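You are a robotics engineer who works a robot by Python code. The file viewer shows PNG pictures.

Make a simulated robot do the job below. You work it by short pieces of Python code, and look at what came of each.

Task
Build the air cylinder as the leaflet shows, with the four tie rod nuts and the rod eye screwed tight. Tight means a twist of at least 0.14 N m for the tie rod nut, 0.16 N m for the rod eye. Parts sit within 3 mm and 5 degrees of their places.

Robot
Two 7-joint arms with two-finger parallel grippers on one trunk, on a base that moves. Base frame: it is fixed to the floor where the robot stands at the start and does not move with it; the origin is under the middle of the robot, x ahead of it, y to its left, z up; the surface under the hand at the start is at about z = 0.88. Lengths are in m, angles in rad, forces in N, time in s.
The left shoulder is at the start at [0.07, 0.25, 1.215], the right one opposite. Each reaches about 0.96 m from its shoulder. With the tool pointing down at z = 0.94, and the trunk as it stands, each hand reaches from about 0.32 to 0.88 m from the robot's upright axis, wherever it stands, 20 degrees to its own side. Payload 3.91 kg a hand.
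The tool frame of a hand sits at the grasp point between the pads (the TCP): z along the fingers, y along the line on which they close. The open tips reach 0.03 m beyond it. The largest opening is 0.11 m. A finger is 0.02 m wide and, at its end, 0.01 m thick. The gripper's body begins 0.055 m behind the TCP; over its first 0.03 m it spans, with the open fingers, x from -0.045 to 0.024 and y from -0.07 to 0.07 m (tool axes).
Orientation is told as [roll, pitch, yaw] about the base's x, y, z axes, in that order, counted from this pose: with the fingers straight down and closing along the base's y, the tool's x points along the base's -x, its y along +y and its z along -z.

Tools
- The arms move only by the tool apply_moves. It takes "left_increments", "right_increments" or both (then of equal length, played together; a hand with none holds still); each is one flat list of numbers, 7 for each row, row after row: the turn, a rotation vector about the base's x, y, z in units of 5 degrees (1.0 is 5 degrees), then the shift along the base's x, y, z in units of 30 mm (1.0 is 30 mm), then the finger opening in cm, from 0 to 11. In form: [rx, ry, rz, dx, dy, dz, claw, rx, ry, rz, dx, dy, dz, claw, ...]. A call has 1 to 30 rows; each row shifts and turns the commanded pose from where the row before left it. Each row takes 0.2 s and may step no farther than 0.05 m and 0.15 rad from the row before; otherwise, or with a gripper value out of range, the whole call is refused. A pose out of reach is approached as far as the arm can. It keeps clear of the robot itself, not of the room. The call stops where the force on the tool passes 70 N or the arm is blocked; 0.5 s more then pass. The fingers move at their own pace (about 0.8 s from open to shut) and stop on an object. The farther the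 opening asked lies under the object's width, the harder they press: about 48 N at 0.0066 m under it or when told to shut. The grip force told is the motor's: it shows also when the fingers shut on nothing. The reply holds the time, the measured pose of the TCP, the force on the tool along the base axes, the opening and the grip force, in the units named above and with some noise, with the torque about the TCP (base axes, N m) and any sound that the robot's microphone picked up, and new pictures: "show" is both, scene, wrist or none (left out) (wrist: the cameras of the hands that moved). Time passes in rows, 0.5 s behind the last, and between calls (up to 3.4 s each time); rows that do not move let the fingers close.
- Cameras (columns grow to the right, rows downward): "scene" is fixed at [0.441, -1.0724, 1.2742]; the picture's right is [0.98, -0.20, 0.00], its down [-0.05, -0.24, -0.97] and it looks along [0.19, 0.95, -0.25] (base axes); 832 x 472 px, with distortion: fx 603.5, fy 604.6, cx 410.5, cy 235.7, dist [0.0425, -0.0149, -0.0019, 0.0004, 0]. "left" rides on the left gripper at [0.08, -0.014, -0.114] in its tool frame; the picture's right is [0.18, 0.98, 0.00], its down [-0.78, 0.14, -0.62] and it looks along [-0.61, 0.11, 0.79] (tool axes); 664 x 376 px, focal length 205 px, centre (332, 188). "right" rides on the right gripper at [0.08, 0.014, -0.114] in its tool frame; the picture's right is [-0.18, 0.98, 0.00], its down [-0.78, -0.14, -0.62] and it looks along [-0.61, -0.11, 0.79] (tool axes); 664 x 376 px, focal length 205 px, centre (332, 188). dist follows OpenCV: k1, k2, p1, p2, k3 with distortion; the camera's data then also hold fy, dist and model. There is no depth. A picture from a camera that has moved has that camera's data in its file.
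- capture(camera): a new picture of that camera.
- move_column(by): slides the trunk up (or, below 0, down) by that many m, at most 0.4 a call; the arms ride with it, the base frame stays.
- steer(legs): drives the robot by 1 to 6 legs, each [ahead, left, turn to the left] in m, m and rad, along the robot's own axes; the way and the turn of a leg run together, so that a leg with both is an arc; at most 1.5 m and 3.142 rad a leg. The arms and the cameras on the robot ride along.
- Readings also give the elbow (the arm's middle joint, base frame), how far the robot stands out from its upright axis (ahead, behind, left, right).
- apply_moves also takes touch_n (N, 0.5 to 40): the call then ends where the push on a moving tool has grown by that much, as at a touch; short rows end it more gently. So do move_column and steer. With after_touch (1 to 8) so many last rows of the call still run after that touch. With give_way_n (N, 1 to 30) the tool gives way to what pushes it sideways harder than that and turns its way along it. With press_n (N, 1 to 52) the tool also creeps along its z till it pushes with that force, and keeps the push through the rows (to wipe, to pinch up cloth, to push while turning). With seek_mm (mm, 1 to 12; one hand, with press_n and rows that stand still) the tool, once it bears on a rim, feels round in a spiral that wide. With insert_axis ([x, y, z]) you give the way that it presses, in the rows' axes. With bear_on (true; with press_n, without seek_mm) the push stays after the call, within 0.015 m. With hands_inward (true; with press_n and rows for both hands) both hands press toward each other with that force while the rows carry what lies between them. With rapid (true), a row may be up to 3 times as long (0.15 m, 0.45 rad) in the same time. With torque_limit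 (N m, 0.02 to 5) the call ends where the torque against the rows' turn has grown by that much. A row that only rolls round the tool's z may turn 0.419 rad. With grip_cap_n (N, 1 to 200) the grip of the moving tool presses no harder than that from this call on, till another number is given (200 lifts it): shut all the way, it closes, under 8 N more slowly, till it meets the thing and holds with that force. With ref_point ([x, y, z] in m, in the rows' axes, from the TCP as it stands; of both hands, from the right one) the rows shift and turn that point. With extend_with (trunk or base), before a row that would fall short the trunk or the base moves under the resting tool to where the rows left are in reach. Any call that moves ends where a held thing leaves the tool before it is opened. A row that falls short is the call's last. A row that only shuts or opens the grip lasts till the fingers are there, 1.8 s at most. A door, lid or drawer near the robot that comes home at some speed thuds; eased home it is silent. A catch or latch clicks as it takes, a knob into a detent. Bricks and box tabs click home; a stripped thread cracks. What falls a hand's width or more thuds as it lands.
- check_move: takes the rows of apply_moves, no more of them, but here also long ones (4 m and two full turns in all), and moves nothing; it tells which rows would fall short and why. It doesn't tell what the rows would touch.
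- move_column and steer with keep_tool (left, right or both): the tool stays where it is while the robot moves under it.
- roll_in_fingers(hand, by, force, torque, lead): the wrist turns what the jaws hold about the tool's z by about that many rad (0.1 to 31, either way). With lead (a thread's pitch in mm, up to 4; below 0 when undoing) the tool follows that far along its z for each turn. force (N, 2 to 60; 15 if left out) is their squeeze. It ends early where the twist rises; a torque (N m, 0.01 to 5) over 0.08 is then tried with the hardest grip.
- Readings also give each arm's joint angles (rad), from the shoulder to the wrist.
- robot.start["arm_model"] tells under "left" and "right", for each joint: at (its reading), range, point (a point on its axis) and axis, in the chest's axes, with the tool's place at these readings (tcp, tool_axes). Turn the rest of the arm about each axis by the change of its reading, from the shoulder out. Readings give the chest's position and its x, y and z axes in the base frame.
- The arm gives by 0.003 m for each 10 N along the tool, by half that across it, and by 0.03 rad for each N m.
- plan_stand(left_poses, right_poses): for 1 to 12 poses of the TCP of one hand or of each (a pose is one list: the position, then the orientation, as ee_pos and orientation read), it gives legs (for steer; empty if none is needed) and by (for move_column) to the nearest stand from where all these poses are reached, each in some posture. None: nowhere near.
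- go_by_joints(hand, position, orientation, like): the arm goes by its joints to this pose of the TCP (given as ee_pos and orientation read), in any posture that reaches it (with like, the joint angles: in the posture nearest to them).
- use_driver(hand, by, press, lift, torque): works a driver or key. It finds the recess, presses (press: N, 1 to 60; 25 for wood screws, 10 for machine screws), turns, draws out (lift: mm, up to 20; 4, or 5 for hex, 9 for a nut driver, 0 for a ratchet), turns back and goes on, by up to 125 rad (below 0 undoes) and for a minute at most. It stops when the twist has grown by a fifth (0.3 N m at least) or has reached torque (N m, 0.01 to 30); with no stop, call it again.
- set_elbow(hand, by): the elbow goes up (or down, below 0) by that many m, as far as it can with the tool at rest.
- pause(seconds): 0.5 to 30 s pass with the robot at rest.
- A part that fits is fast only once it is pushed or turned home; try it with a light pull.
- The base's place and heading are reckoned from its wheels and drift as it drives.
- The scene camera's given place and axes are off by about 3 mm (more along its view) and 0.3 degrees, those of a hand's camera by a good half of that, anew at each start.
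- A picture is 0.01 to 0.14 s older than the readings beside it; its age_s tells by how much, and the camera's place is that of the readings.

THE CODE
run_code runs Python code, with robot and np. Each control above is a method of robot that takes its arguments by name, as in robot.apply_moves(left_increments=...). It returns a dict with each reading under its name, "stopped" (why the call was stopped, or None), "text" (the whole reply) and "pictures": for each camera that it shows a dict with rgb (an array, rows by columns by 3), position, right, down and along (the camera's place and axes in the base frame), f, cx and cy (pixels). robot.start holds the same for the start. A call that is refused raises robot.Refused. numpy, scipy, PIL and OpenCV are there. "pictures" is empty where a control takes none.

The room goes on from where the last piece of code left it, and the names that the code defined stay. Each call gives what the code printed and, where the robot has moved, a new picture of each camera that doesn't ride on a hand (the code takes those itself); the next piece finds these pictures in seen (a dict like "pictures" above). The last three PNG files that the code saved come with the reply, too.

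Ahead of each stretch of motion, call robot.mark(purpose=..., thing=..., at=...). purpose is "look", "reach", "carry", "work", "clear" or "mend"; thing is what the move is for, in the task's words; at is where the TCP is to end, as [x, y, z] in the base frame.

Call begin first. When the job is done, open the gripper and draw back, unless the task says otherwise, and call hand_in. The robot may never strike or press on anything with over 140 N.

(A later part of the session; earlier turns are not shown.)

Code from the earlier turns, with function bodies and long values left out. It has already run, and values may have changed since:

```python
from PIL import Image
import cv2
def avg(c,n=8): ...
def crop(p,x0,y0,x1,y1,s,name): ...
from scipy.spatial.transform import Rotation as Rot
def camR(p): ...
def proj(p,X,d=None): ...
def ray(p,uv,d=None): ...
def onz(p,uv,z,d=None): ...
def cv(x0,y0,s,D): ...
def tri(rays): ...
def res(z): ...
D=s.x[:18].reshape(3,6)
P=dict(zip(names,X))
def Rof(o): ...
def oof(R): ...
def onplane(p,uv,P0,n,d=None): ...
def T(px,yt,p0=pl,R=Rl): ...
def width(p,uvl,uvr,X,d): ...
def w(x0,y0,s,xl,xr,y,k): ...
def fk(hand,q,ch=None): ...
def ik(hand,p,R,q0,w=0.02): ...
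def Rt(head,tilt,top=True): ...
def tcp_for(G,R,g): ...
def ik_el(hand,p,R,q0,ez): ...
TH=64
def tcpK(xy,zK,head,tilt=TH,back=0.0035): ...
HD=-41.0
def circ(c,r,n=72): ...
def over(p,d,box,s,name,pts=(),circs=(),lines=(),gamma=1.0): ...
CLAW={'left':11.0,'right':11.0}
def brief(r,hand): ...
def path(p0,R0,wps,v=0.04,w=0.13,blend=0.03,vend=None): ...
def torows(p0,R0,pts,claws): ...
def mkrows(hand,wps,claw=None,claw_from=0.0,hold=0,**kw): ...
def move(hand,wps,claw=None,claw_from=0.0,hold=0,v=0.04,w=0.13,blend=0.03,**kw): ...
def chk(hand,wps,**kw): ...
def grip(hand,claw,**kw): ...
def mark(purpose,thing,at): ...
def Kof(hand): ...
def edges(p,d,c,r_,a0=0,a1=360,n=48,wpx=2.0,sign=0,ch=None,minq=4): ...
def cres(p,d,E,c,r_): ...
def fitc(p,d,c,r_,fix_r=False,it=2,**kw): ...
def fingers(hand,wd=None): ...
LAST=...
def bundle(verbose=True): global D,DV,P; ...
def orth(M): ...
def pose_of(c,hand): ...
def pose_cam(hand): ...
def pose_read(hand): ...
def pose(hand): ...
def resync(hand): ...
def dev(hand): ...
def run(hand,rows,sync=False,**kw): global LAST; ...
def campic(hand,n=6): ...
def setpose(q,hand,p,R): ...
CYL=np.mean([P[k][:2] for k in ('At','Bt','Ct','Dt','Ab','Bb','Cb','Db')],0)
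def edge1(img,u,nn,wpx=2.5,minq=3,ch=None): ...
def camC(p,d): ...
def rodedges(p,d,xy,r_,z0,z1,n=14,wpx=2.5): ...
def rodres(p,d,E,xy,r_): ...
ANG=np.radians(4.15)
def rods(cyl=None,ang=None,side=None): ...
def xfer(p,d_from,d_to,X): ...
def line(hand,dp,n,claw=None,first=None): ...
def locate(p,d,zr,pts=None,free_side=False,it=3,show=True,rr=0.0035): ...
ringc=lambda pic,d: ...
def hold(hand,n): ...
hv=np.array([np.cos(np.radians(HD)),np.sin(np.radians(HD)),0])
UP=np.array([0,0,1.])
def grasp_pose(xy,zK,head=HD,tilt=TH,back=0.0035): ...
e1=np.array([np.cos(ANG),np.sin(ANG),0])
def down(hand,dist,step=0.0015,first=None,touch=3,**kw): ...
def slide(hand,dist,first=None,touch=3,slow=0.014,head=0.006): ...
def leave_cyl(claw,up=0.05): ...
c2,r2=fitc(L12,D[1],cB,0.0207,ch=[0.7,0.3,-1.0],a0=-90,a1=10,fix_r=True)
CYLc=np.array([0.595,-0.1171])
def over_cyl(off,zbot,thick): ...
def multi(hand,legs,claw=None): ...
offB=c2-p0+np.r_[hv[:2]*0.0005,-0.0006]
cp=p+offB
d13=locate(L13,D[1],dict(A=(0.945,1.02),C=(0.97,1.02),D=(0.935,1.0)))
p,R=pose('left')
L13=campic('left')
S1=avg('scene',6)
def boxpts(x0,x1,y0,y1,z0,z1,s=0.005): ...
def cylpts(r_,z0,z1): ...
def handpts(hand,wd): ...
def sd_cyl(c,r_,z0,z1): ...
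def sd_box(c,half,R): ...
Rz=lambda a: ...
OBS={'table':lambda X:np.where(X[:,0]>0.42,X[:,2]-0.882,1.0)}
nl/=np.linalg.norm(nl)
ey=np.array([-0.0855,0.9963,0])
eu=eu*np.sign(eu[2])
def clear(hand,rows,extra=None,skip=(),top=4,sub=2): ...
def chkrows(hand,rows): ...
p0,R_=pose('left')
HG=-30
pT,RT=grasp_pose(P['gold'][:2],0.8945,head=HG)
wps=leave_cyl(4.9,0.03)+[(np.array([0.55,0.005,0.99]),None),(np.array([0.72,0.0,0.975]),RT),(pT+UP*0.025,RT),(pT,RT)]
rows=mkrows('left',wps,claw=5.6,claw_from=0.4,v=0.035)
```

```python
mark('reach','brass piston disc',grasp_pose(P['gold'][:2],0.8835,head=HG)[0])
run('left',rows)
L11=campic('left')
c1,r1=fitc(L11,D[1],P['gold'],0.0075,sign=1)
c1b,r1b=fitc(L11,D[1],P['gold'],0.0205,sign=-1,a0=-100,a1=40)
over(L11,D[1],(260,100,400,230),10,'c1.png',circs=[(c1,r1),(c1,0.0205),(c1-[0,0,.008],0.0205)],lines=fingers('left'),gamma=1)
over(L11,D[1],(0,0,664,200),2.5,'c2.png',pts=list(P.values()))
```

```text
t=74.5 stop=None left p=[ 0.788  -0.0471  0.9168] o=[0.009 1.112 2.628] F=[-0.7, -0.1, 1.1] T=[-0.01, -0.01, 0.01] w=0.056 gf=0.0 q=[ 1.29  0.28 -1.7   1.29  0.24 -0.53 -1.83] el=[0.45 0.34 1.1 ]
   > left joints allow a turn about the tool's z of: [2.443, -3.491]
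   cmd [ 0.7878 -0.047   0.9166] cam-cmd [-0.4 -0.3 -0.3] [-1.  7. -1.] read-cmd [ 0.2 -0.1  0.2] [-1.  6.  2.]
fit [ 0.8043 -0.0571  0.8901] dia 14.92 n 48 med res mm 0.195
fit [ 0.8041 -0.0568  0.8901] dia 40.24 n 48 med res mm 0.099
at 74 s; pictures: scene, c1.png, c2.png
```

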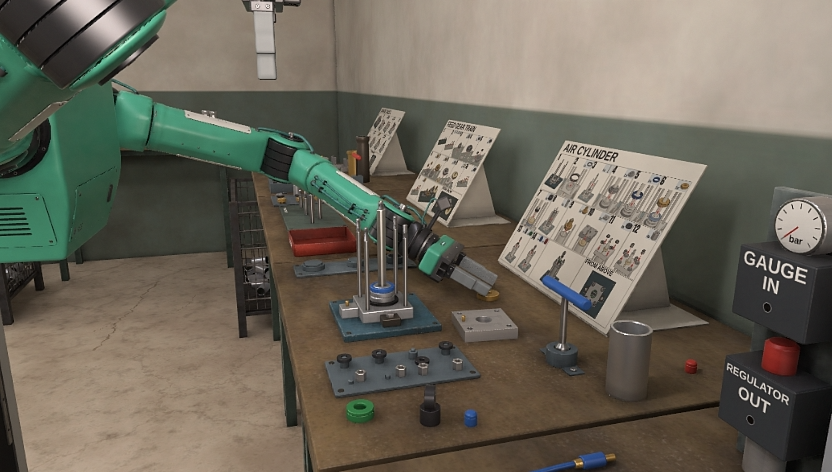

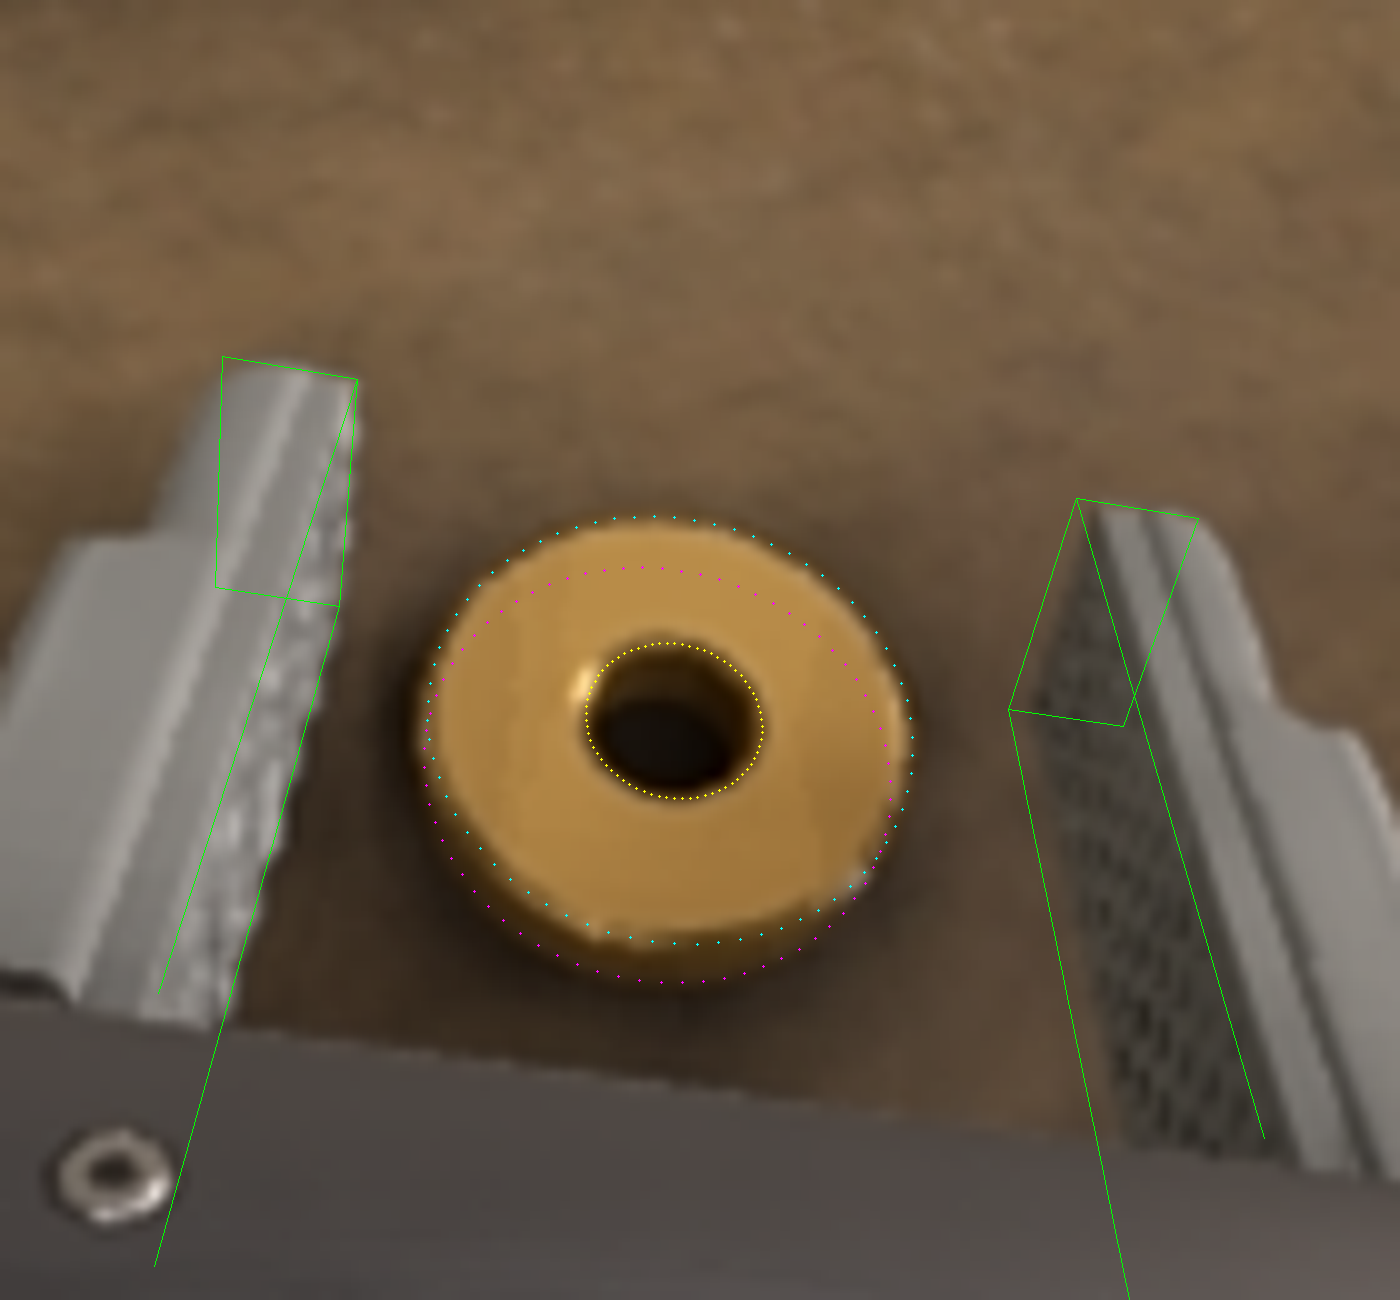

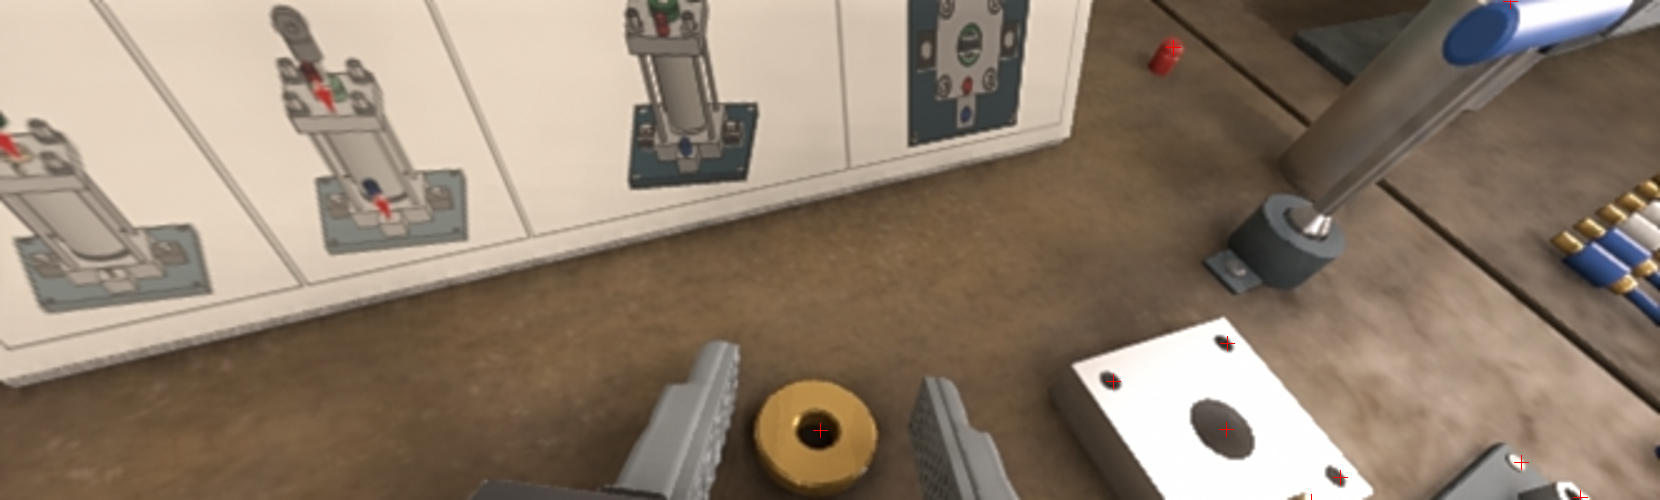

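```python
pT,RT=grasp_pose((c1[:2]+c1b[:2])/2,0.8835,head=HG,back=0.003)
move('left',[(pT,RT)],v=0.012)
grip('left',3.3,grip_cap_n=35)
L12=campic('left')
c2,r2=fitc(L12,D[1],c1,0.0075,sign=1)
c2b,_=fitc(L12,D[1],c1,0.0202,sign=-1,a0=-80,a1=20,fix_r=True)
over(L12,D[1],(260,100,400,230),8,'c1.png',circs=[(c2,r2),(c2,0.0202),(c2-[0,0,.008],0.0202)],lines=fingers('left'),gamma=1)
p0,R_=pose('left'); offG_t=R_.T@((c2+c2b)/2-p0); RH=Rt(HD,TH); offG=RH@offG_t; print(offG)
mark('carry','brass piston disc',over_cyl(offG,0.9397,0.008))
pm=np.array([0.74,-0.055,1.115])
rows=mkrows('left',[(p0+UP*0.05,None),(pm,None)],v=0.04);clear('left',rows);run('left',rows)
L14=campic('left',8)
def leafview(p,name,d):
    o=np.array([0.914,-0.056,0.882]); cs=[o+ey*0.21+eu*0.31,o-ey*0.21+eu*0.31,o-ey*0.21,o+ey*0.21]
    M=cv2.getPerspectiveTransform(np.float32(proj(p,np.array(cs),d)-0.5),np.float32([[0,0],[1680,0],[1680,1240],[0,1240]]))
    Image.fromarray(cv2.warpPerspective(p['rgb'],M,(1680,1240),flags=cv2.INTER_CUBIC)).save(name)
leafview(L14,'c2.png',D[1])
```

```text
t=75.4 stop=None left p=[ 0.785  -0.0459  0.9053] o=[0.011 1.112 2.628] F=[0.2, -0.1, 0.4] T=[-0.02, 0.0, 0.02] w=0.056 gf=0.0 q=[ 1.27  0.27 -1.69  1.28  0.22 -0.52 -1.82] el=[0.44 0.34 1.1 ]
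   > left joints allow a turn about the tool's z of: [2.443, -3.491]
   cmd [ 0.7877 -0.0463  0.9056] cam-cmd [-1.3  0.1 -1.6] [-1.  8. -3.] read-cmd [-2.7  0.4 -0.3] [-2.  7.  0.]
t=76.8 stop=None left p=[ 0.7853 -0.0455  0.9049] o=[0.005 1.116 2.618] F=[0.1, 0.2, 1.0] T=[-0.05, 0.02, -0.02] w=0.0404 gf=28.8 q=[ 1.27  0.28 -1.69  1.28  0.21 -0.52 -1.82] el=[0.44 0.34 1.09]
   > left joints allow a turn about the tool's z of: [2.443, -3.491]
   cmd [ 0.7877 -0.0463  0.9056] cam-cmd [-1.5 -0.1 -1.8] [-2.  2. -1.] read-cmd [-2.4  0.8 -0.7] [-1.  2. -4.]
fit [ 0.8048 -0.0575  0.8901] dia 14.57 n 48 med res mm 0.182
fit [ 0.8048 -0.0574  0.8901] dia 40.4 n 48 med res mm 0.093
[ 0.0146 -0.0142 -0.0155]
clearance: [(('tip', 'table'), np.float64(8.5), 0), (('palm', 'table'), np.float64(14.7), 0), (('finger', 'table'), np.float64(19.4), 0), (('palm', 'baseplate'), np.float64(21.2), 0)] of 8
t=78.8 stop=None left p=[ 0.7388 -0.0553  1.1151] o=[0.004 1.114 2.622] F=[0.0, -0.8, -1.0] T=[-0.03, 0.0, -0.05] w=0.0404 gf=28.0 q=[ 1.64  0.36 -1.7   1.62  0.62 -0.77 -1.91] el=[0.45 0.37 1.24]
   > left joints allow a turn about the tool's z of: [2.269, -4.363]
   cmd [ 0.74  -0.055  1.115] cam-cmd [-0.8 -0.9 -0.1] [ 0.  5. -1.] read-cmd [-1.2 -0.3  0.1] [-0.  3.  0.]
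at 79 s; pictures: scene, c1.png, c2.png
```

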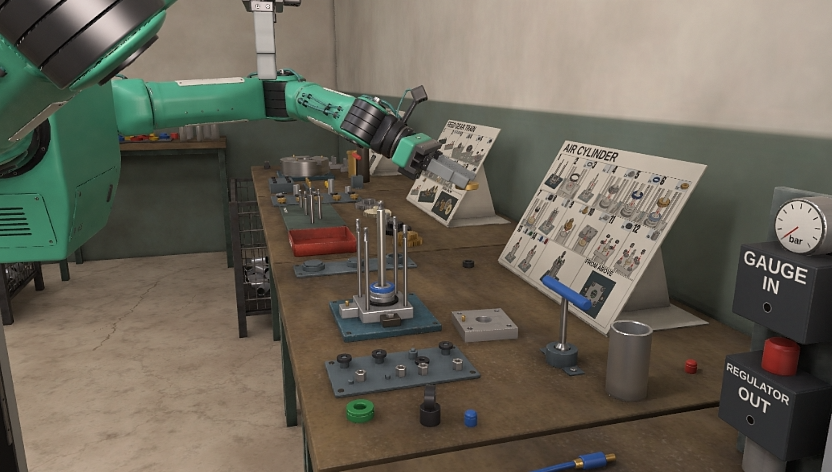

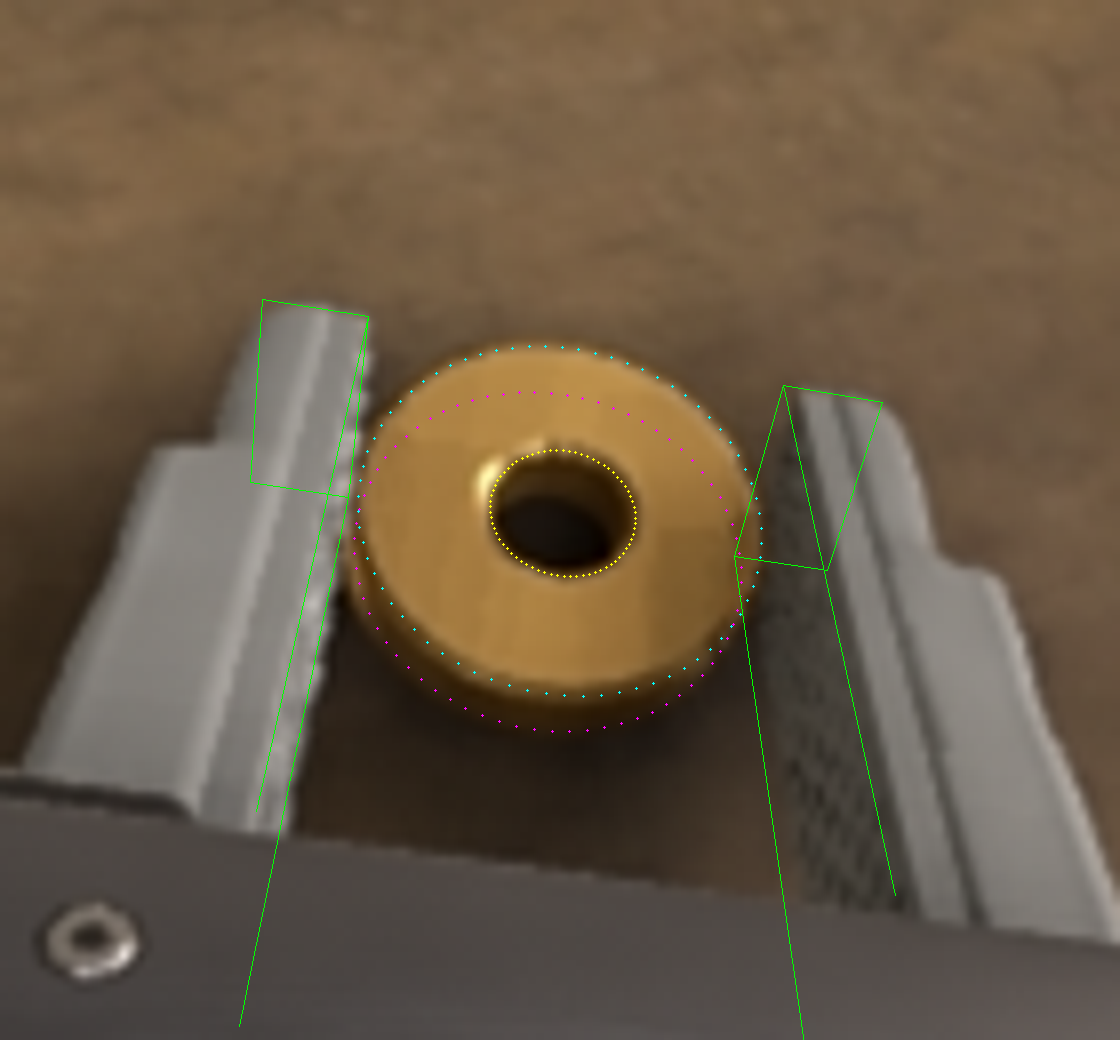

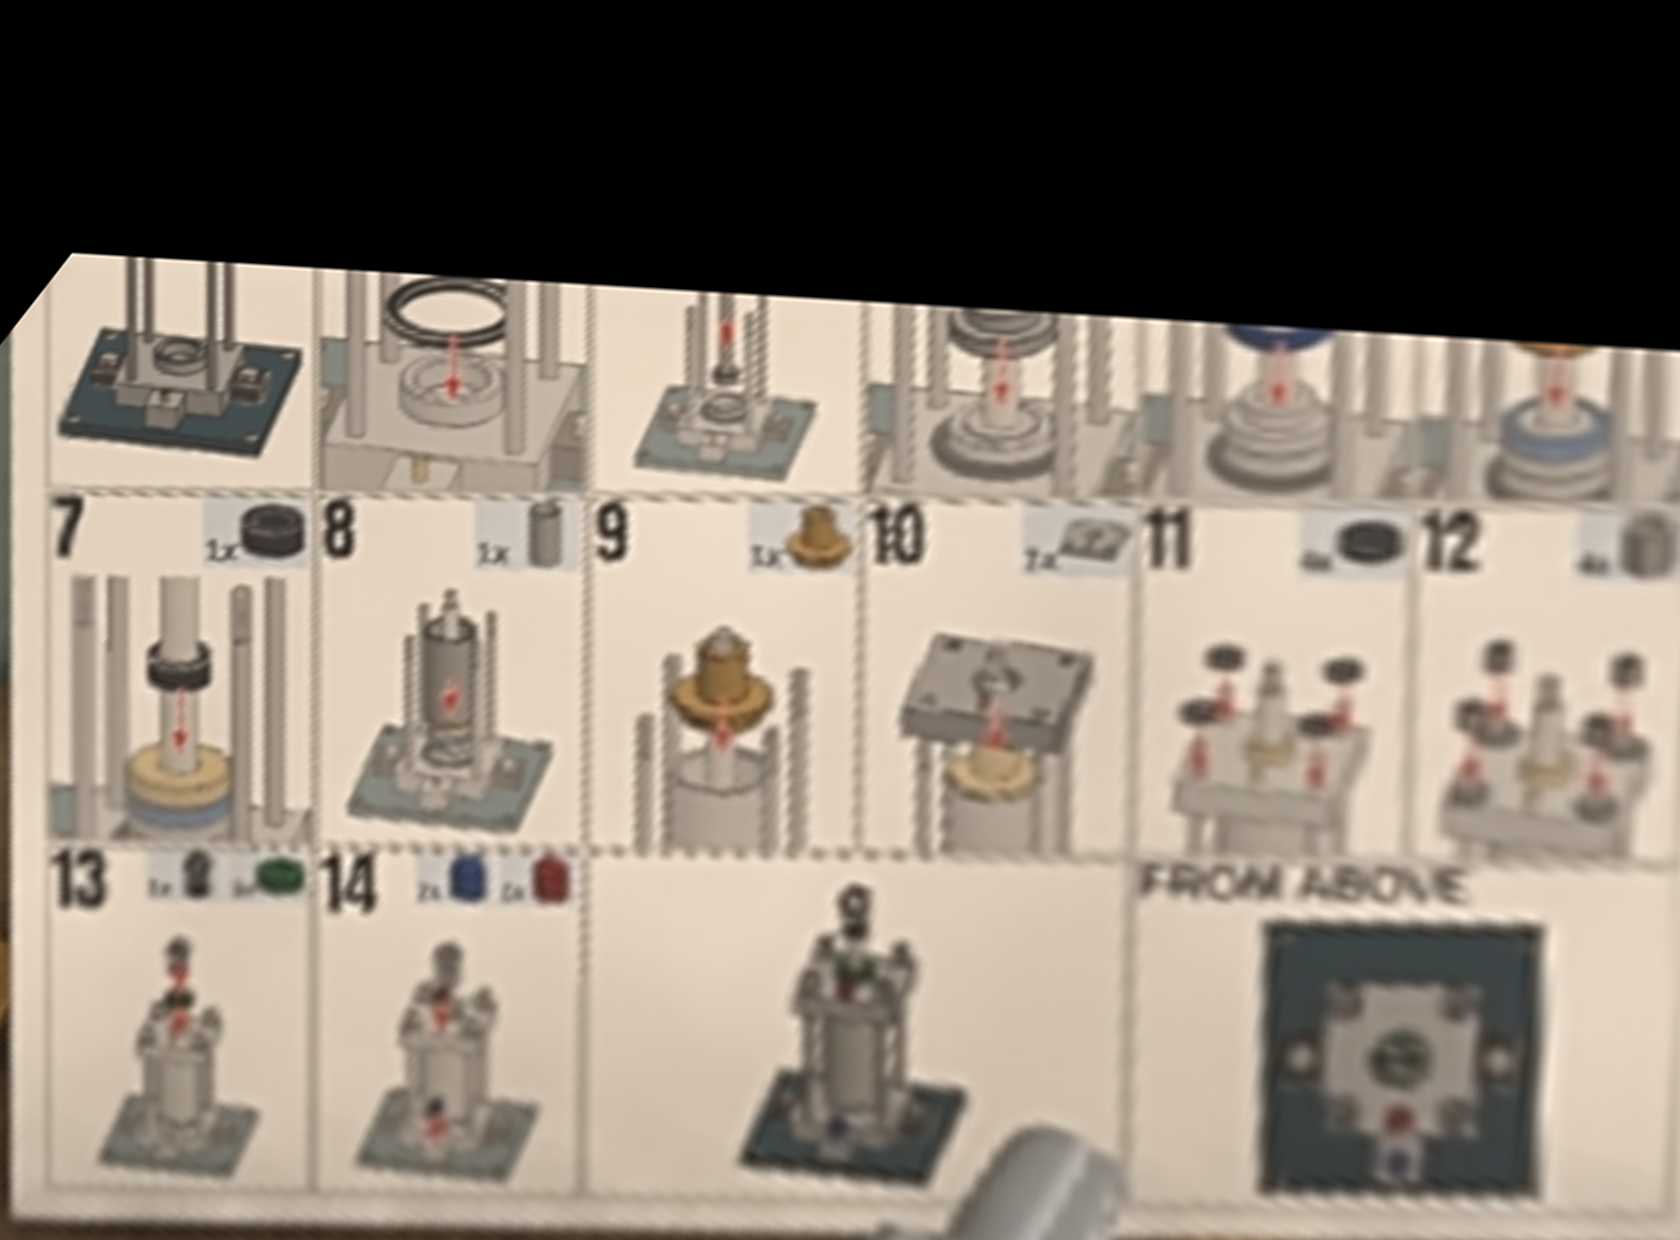

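```python
RODT=np.array([0.5956,-0.1167])
def over_rod(off,zbot,thick): return np.r_[RODT,zbot+thick]-off
def discpts(off_t,r_,thick,R):
    a=np.linspace(0,2*np.pi,30); return np.concatenate([off_t+np.c_[r_*np.cos(a),r_*np.sin(a),np.full(30,-z)]@R for z in np.linspace(0,thick,max(2,int(thick/0.005)+1))])
pT=over_rod(offG,1.096,0.008)
rows=mkrows('left',[(pT+np.array([0.05,0.02,0.012]),RH),(pT,RH)],v=0.04,hold=1);clear('left',rows,extra=discpts(offG_t,0.02,0.008,RH));run('left',rows)
run('left',line('left',[0,0,-0.022],5),touch_n=2)
L13=campic('left'); S1=avg('scene',6)
p,R=pose('left'); cp=p+offG
over(L13,D[1],(280,120,380,220),12,'c1.png',circs=[(cp,0.0075),(np.r_[cp[:2],1.084],0.0038),(np.r_[cp[:2],1.03],0.007)])
over(S1,D[0],(355,180,415,230),18,'c2.png',circs=[(cp-[0,0,.008],0.0203),(np.r_[cp[:2],1.06],0.007)],gamma=0.8)
```

```text
clearance: [(('load', 'rod'), np.float64(14.4), 5), (('tip', 'rod'), np.float64(16.6), 5), (('finger', 'rod'), np.float64(29.4), 5), (('palm', 'rod'), np.float64(45.9), 2)] of 8
t=80.6 stop=None left p=[ 0.5804 -0.1013  1.1185] o=[0.006 1.119 2.432] F=[-0.4, 0.6, -0.6] T=[0.03, 0.01, -0.03] w=0.0404 gf=29.0 q=[ 1.64  0.38 -1.67  2.01  0.52 -0.94 -1.8 ] el=[0.45 0.38 1.24]
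   > left joints allow a turn about the tool's z of: [2.618, -3.84]
   cmd [ 0.581  -0.1025  1.1195] cam-cmd [ 0.4  1.  -0.1] [-2.  0. -0.] read-cmd [-0.6  1.2 -1. ] [-3.  0.  1.]
t=82.0 stop=None left p=[ 0.5803 -0.1022  1.0971] o=[0.009 1.12  2.433] F=[-0.8, -0.1, -1.1] T=[0.01, 0.0, -0.04] w=0.0404 gf=28.7 q=[ 1.59  0.38 -1.68  2.01  0.46 -0.94 -1.78] el=[0.45 0.38 1.22]
   > left joints allow a turn about the tool's z of: [2.618, -3.84]
   cmd [ 0.581  -0.1025  1.0975] cam-cmd [-1.6 -0.9 -0.7] [-3.  3.  1.] read-cmd [-0.7  0.3 -0.4] [-5.  0. -1.]
at 82 s; pictures: scene, c1.png, c2.png
```

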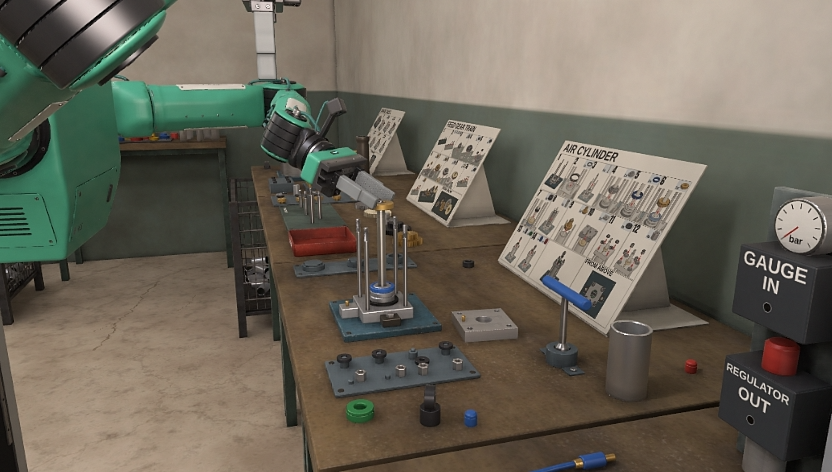

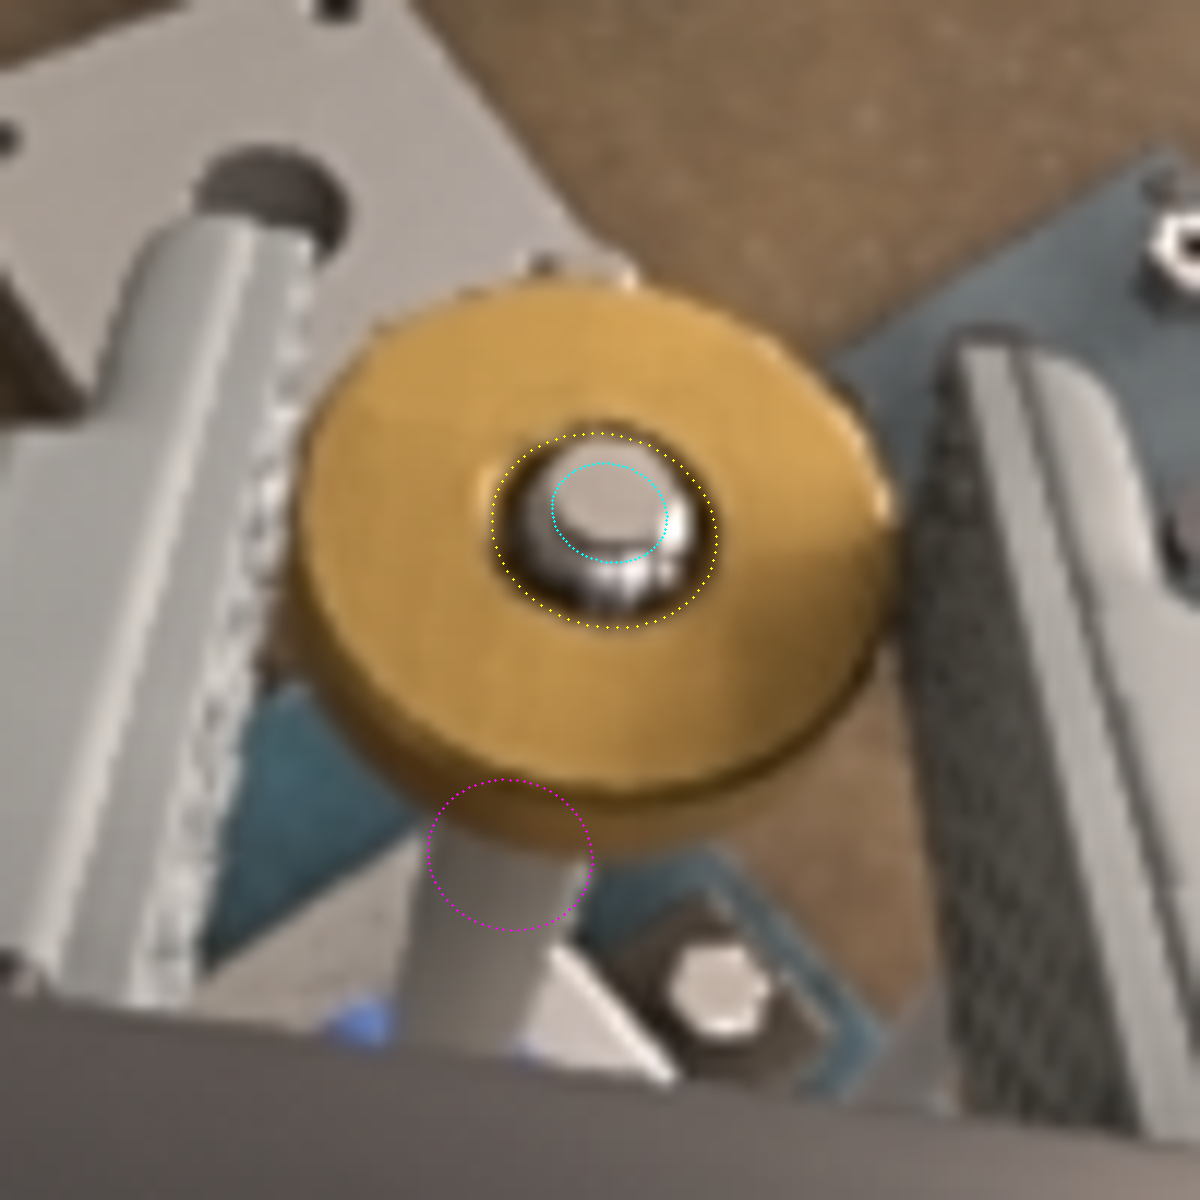

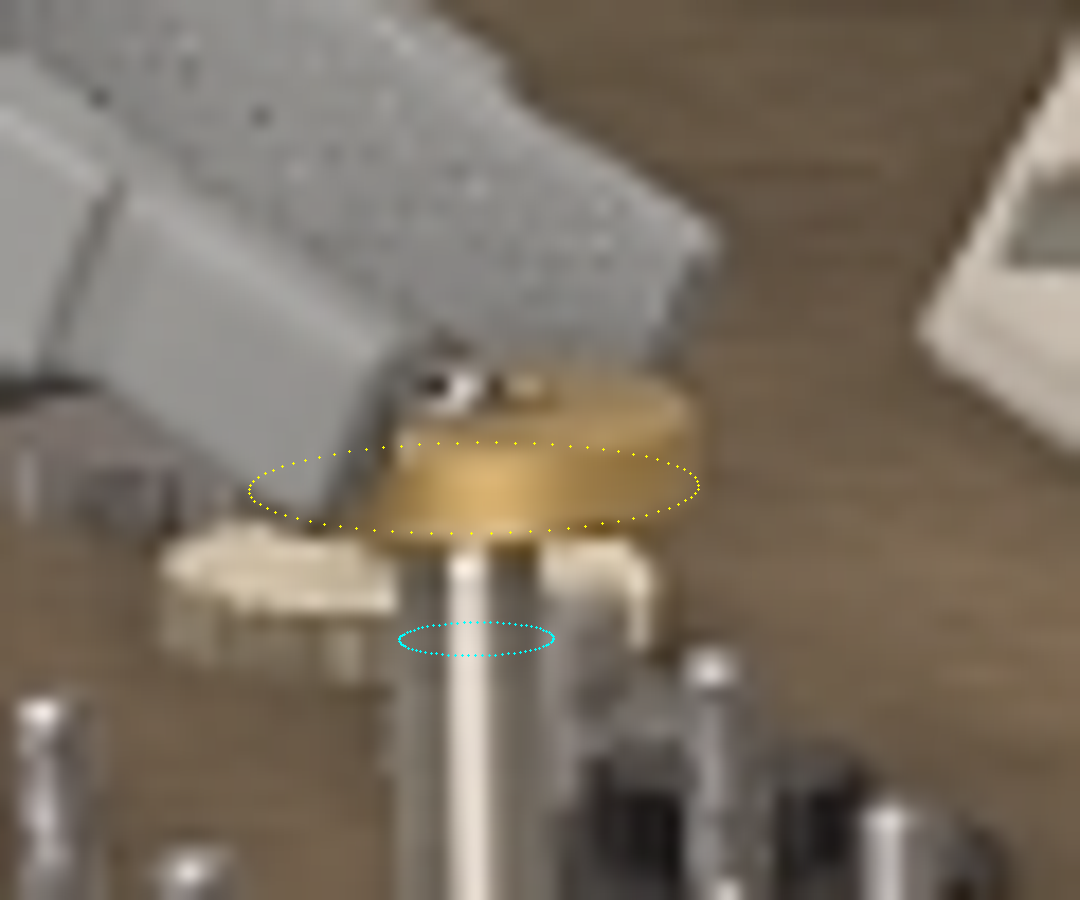

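```python
slide('left',0.138,touch=4)
p,R=pose('left'); print('disc bottom',(p+offG)[2]-0.008)
L13=campic('left'); S1=avg('scene',6)
crop(S1,330,250,430,340,12,'c2.png')
```

```text
t=89.1 stop=stopped in row 29 (left hand): the force on the tool changed by as much as was asked; the commanded pose now lies on the row's line, as far along as the tool got left p=[ 0.5803 -0.1013  0.9662] o=[0.007 1.122 2.431] F=[-0.9, -1.4, 1.0] T=[-0.02, -0.04, -0.02] w=0.0404 gf=28.8 q=[ 1.34  0.37 -1.77  1.92  0.13 -0.88 -1.7 ] el=[0.44 0.38 1.12]
   > left joints allow a turn about the tool's z of: [2.443, -3.491]
   > stopped in row 29 (left hand): the force on the tool changed by as much as was asked; the commanded pose now lies on the row's line, as far along as the tool got
   cmd [ 0.581  -0.1025  0.9595] cam-cmd [-1.3 -0.5  5.5] [-4.  1. -0.] read-cmd [-0.7  1.2  6.7] [-6. -2. -1.]
   resynced [ 0.58   -0.1021  0.9656]
   went down 131.9 mm; cmd [ 0.581  -0.1025  0.9656]
disc bottom 0.9420959485076216
at 89 s; pictures: scene, c2.png
```

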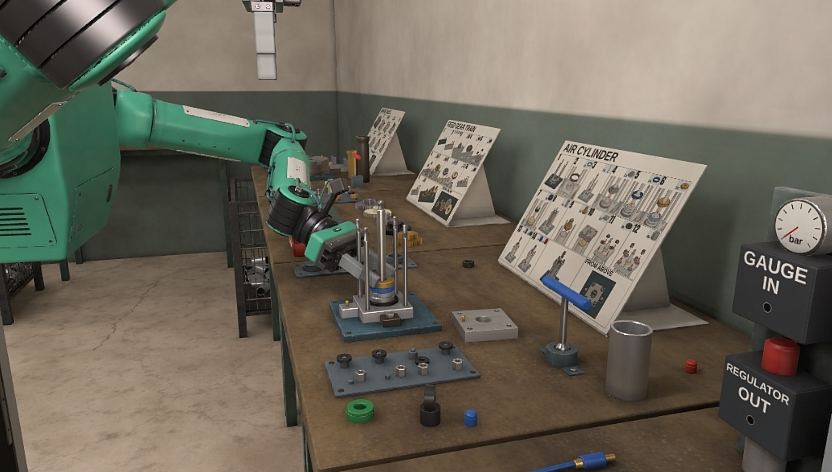

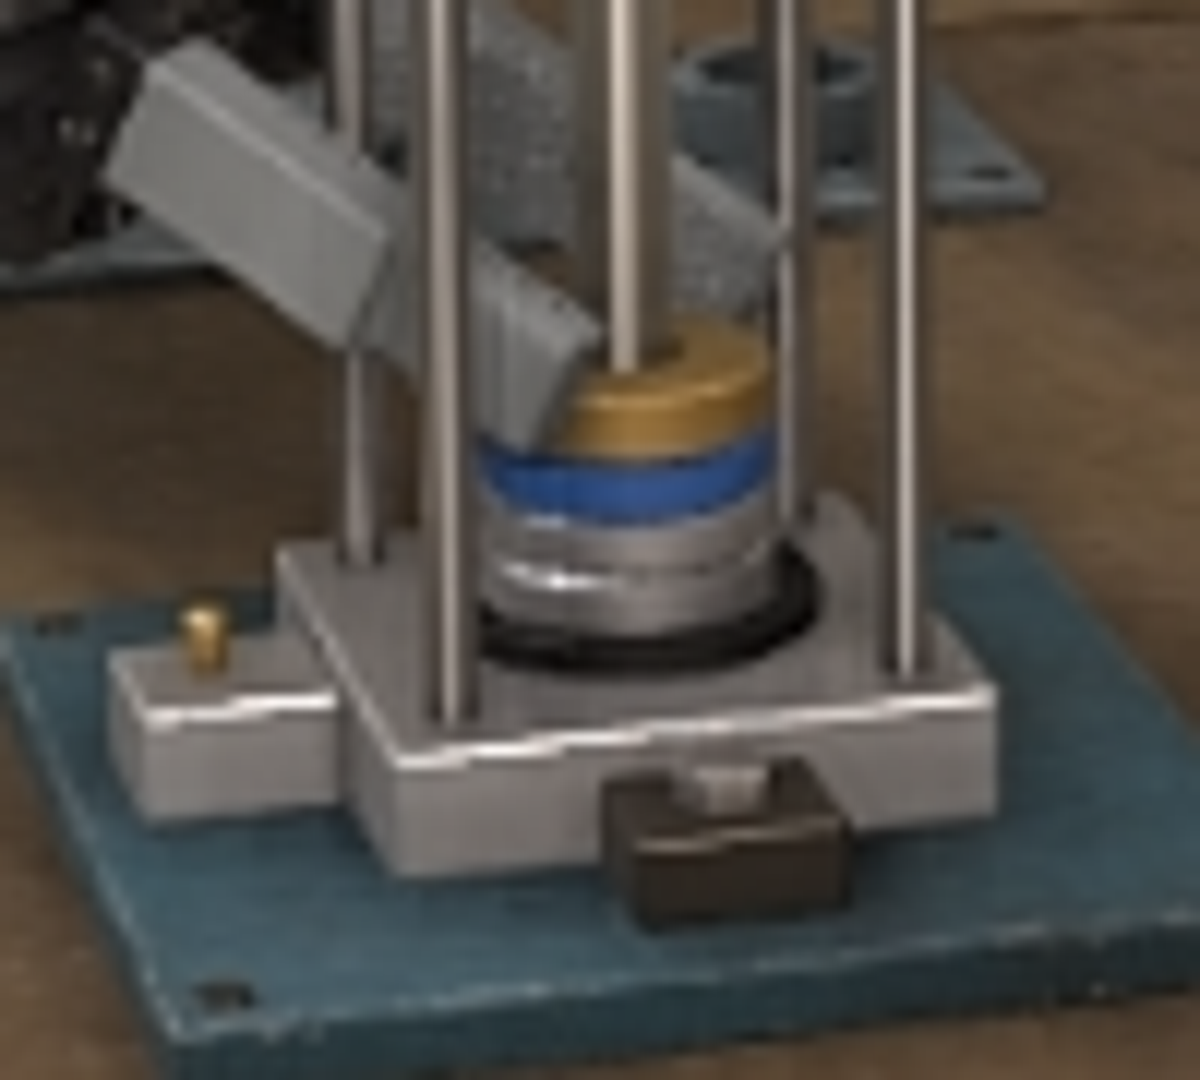

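```python
p0,R_=pose('left')
mark('clear','brass piston disc',p0-hv*0.085+UP*0.03)
run('left',np.array([[0,0,0,0,0,0,4.9],[0,0,0,0,0,0.002/0.03,4.9]]))
HG=-20
pT,RT=grasp_pose(P['bump'][:2],0.896,head=HG)
wps=leave_cyl(4.9,0.02)+[(np.array([0.55,0.005,0.99]),None),(pT+UP*0.04+np.array([-0.03,-0.015,0]),RT),(pT,RT)]
rows=mkrows('left',wps,claw=4.2,claw_from=0.4,v=0.035);clear('left',rows,top=8);chkrows('left',rows)
mark('reach','black bumper ring',grasp_pose(P['bump'][:2],0.8835,head=HG)[0])
run('left',rows)
L11=campic('left')
c1,r1=fitc(L11,D[1],P['bump'],0.0125,sign=1,a0=-90,a1=50)
over(L11,D[1],(260,100,400,230),10,'c1.png',circs=[(c1,r1),(c1,0.0075),(c1-[0,0,.010],r1)],lines=fingers('left'),gamma=0.7)
over(L11,D[1],(0,0,664,200),2.5,'c2.png',pts=list(P.values()))
```

```text
t=90.2 stop=None left p=[ 0.5796 -0.1006  0.9653] o=[0.007 1.12  2.431] F=[0.4, 1.0, -0.6] T=[0.02, -0.02, -0.02] w=0.0496 gf=0.0 q=[ 1.34  0.37 -1.77  1.92  0.13 -0.88 -1.71] el=[0.44 0.38 1.12]
   > left joints allow a turn about the tool's z of: [2.443, -3.491]
   cmd [ 0.581  -0.1025  0.9676] cam-cmd [-0.9  0.5  0.1] [-4. -1. -1.] read-cmd [-1.4  1.9 -2.3] [-4. -0. -1.]
clearance: [(('tip', 'tieD'), np.float64(3.4), 0), (('tip', 'tieA'), np.float64(7.5), 0), (('finger', 'tieD'), np.float64(11.6), 0), (('finger', 'tieA'), np.float64(12.4), 0), (('palm', 'tieC'), np.float64(13.1), 0), (('tip', 'table'), np.float64(14.0), 15), (('tip', 'rod'), np.float64(16.8), 0), (('tip', 'tieC'), np.float64(19.4), 2)] of 16
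every row is in reach
t=94.6 stop=None left p=[0.8081 0.1454 0.9189] o=[0.01  1.116 2.796] F=[0.3, 0.7, 0.5] T=[0.0, 0.01, 0.0] w=0.0424 gf=0.0 q=[ 1.33  0.6  -1.75  1.41  0.18 -0.48 -1.71] el=[0.4  0.46 1.13]
   > left joints allow a turn about the tool's z of: [2.443, -4.887]
   cmd [0.8082 0.1455 0.9181] cam-cmd [-1.4 -0.9 -0.5] [-2.  6. -7.] read-cmd [-0.1 -0.1  0.8] [-4.  2. -6.]
fit [0.8269 0.1394 0.8918] dia 26.19 n 46 med res mm 0.136
at 95 s; pictures: scene, c1.png, c2.png
```

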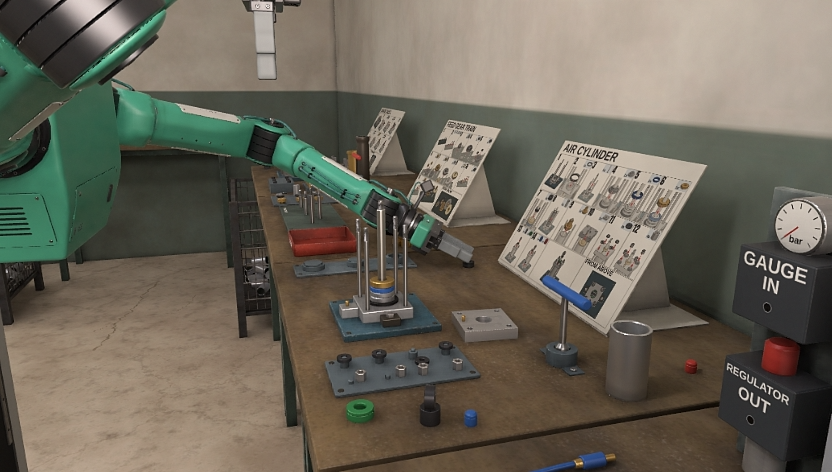

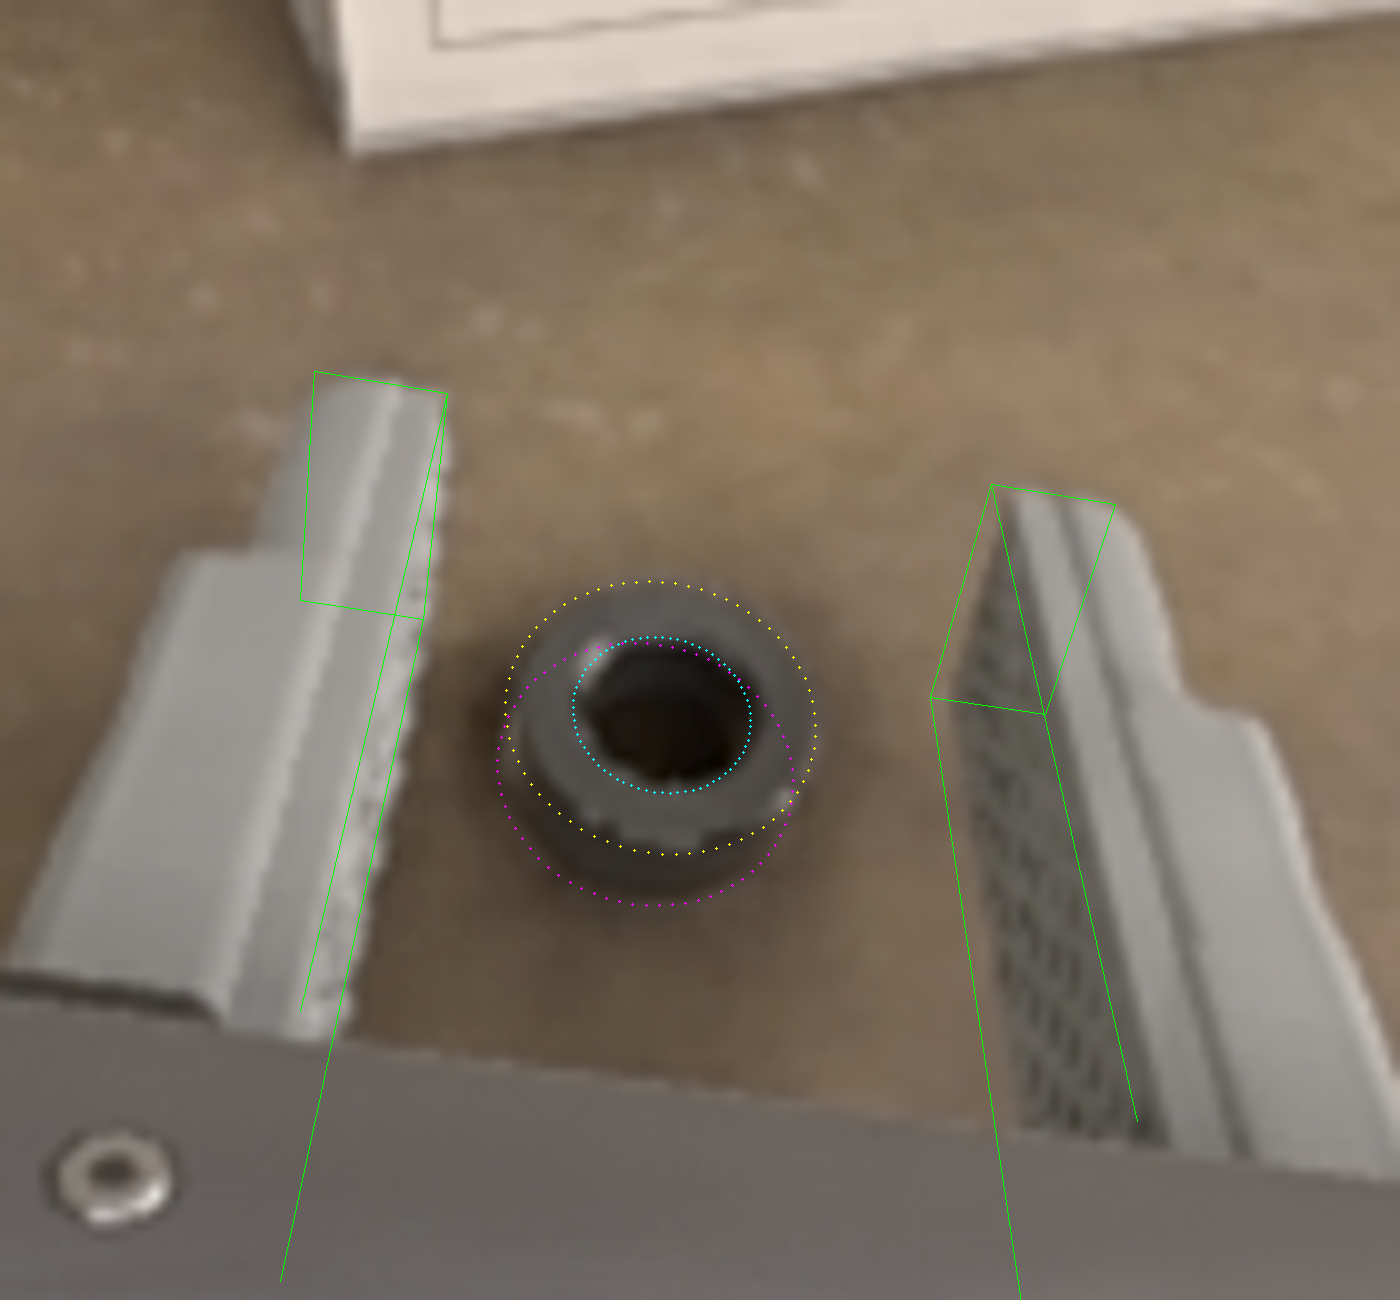

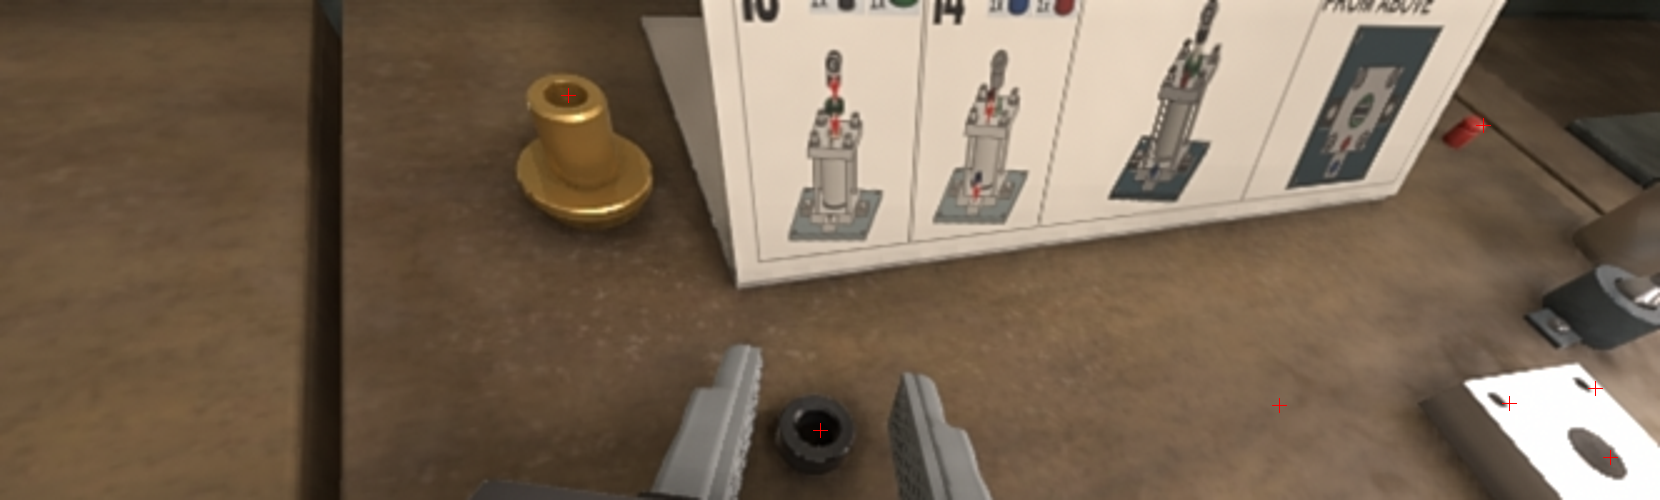

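```python
LG=L11
cc=onz(L11,(260+669/10,100+712/10),0.8918,D[1])
pT,RT=grasp_pose(cc[:2],0.8838,head=HG,back=0.003)
move('left',[(pT,RT)],v=0.012)
grip('left',1.8,grip_cap_n=30)
L12=campic('left')
c2,r2=fitc(L12,D[1],cc,0.0072,sign=1)
over(L12,D[1],(280,120,380,220),10,'c1.png',circs=[(c2,r2),(c2,0.0127),(c2-[0,0,.010],0.0127)],gamma=0.7)
p0,R_=pose('left'); offU_t=R_.T@(c2-p0); offU=RH@offU_t; print(offU)
```

```text
t=95.6 stop=None left p=[0.8083 0.1469 0.9056] o=[0.012 1.116 2.796] F=[0.9, -0.3, 0.1] T=[-0.02, 0.03, -0.01] w=0.0424 gf=0.2 q=[ 1.31  0.59 -1.74  1.39  0.15 -0.47 -1.7 ] el=[0.4  0.46 1.12]
   > left joints allow a turn about the tool's z of: [2.443, -4.887]
   cmd [0.8089 0.1465 0.9059] cam-cmd [-0.3 -0.1  0.6] [-3.  4. -5.] read-cmd [-0.6  0.4 -0.3] [-5.  3. -7.]
t=97.2 stop=None left p=[0.8085 0.1471 0.9056] o=[0.01  1.116 2.794] F=[-0.3, 0.1, 0.0] T=[-0.01, 0.0, 0.02] w=0.0248 gf=27.9 q=[ 1.31  0.59 -1.74  1.39  0.15 -0.47 -1.7 ] el=[0.4  0.46 1.12]
   > left joints allow a turn about the tool's z of: [2.443, -4.887]
   cmd [0.8089 0.1465 0.9059] cam-cmd [-0.1  0.1  0.5] [-3.  3. -5.] read-cmd [-0.4  0.6 -0.3] [-4.  2. -8.]
fit [0.8275 0.1385 0.8918] dia 14.45 n 48 med res mm 0.253
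[ 0.0146 -0.0141 -0.0141]
at 97 s; pictures: scene, c1.png
```

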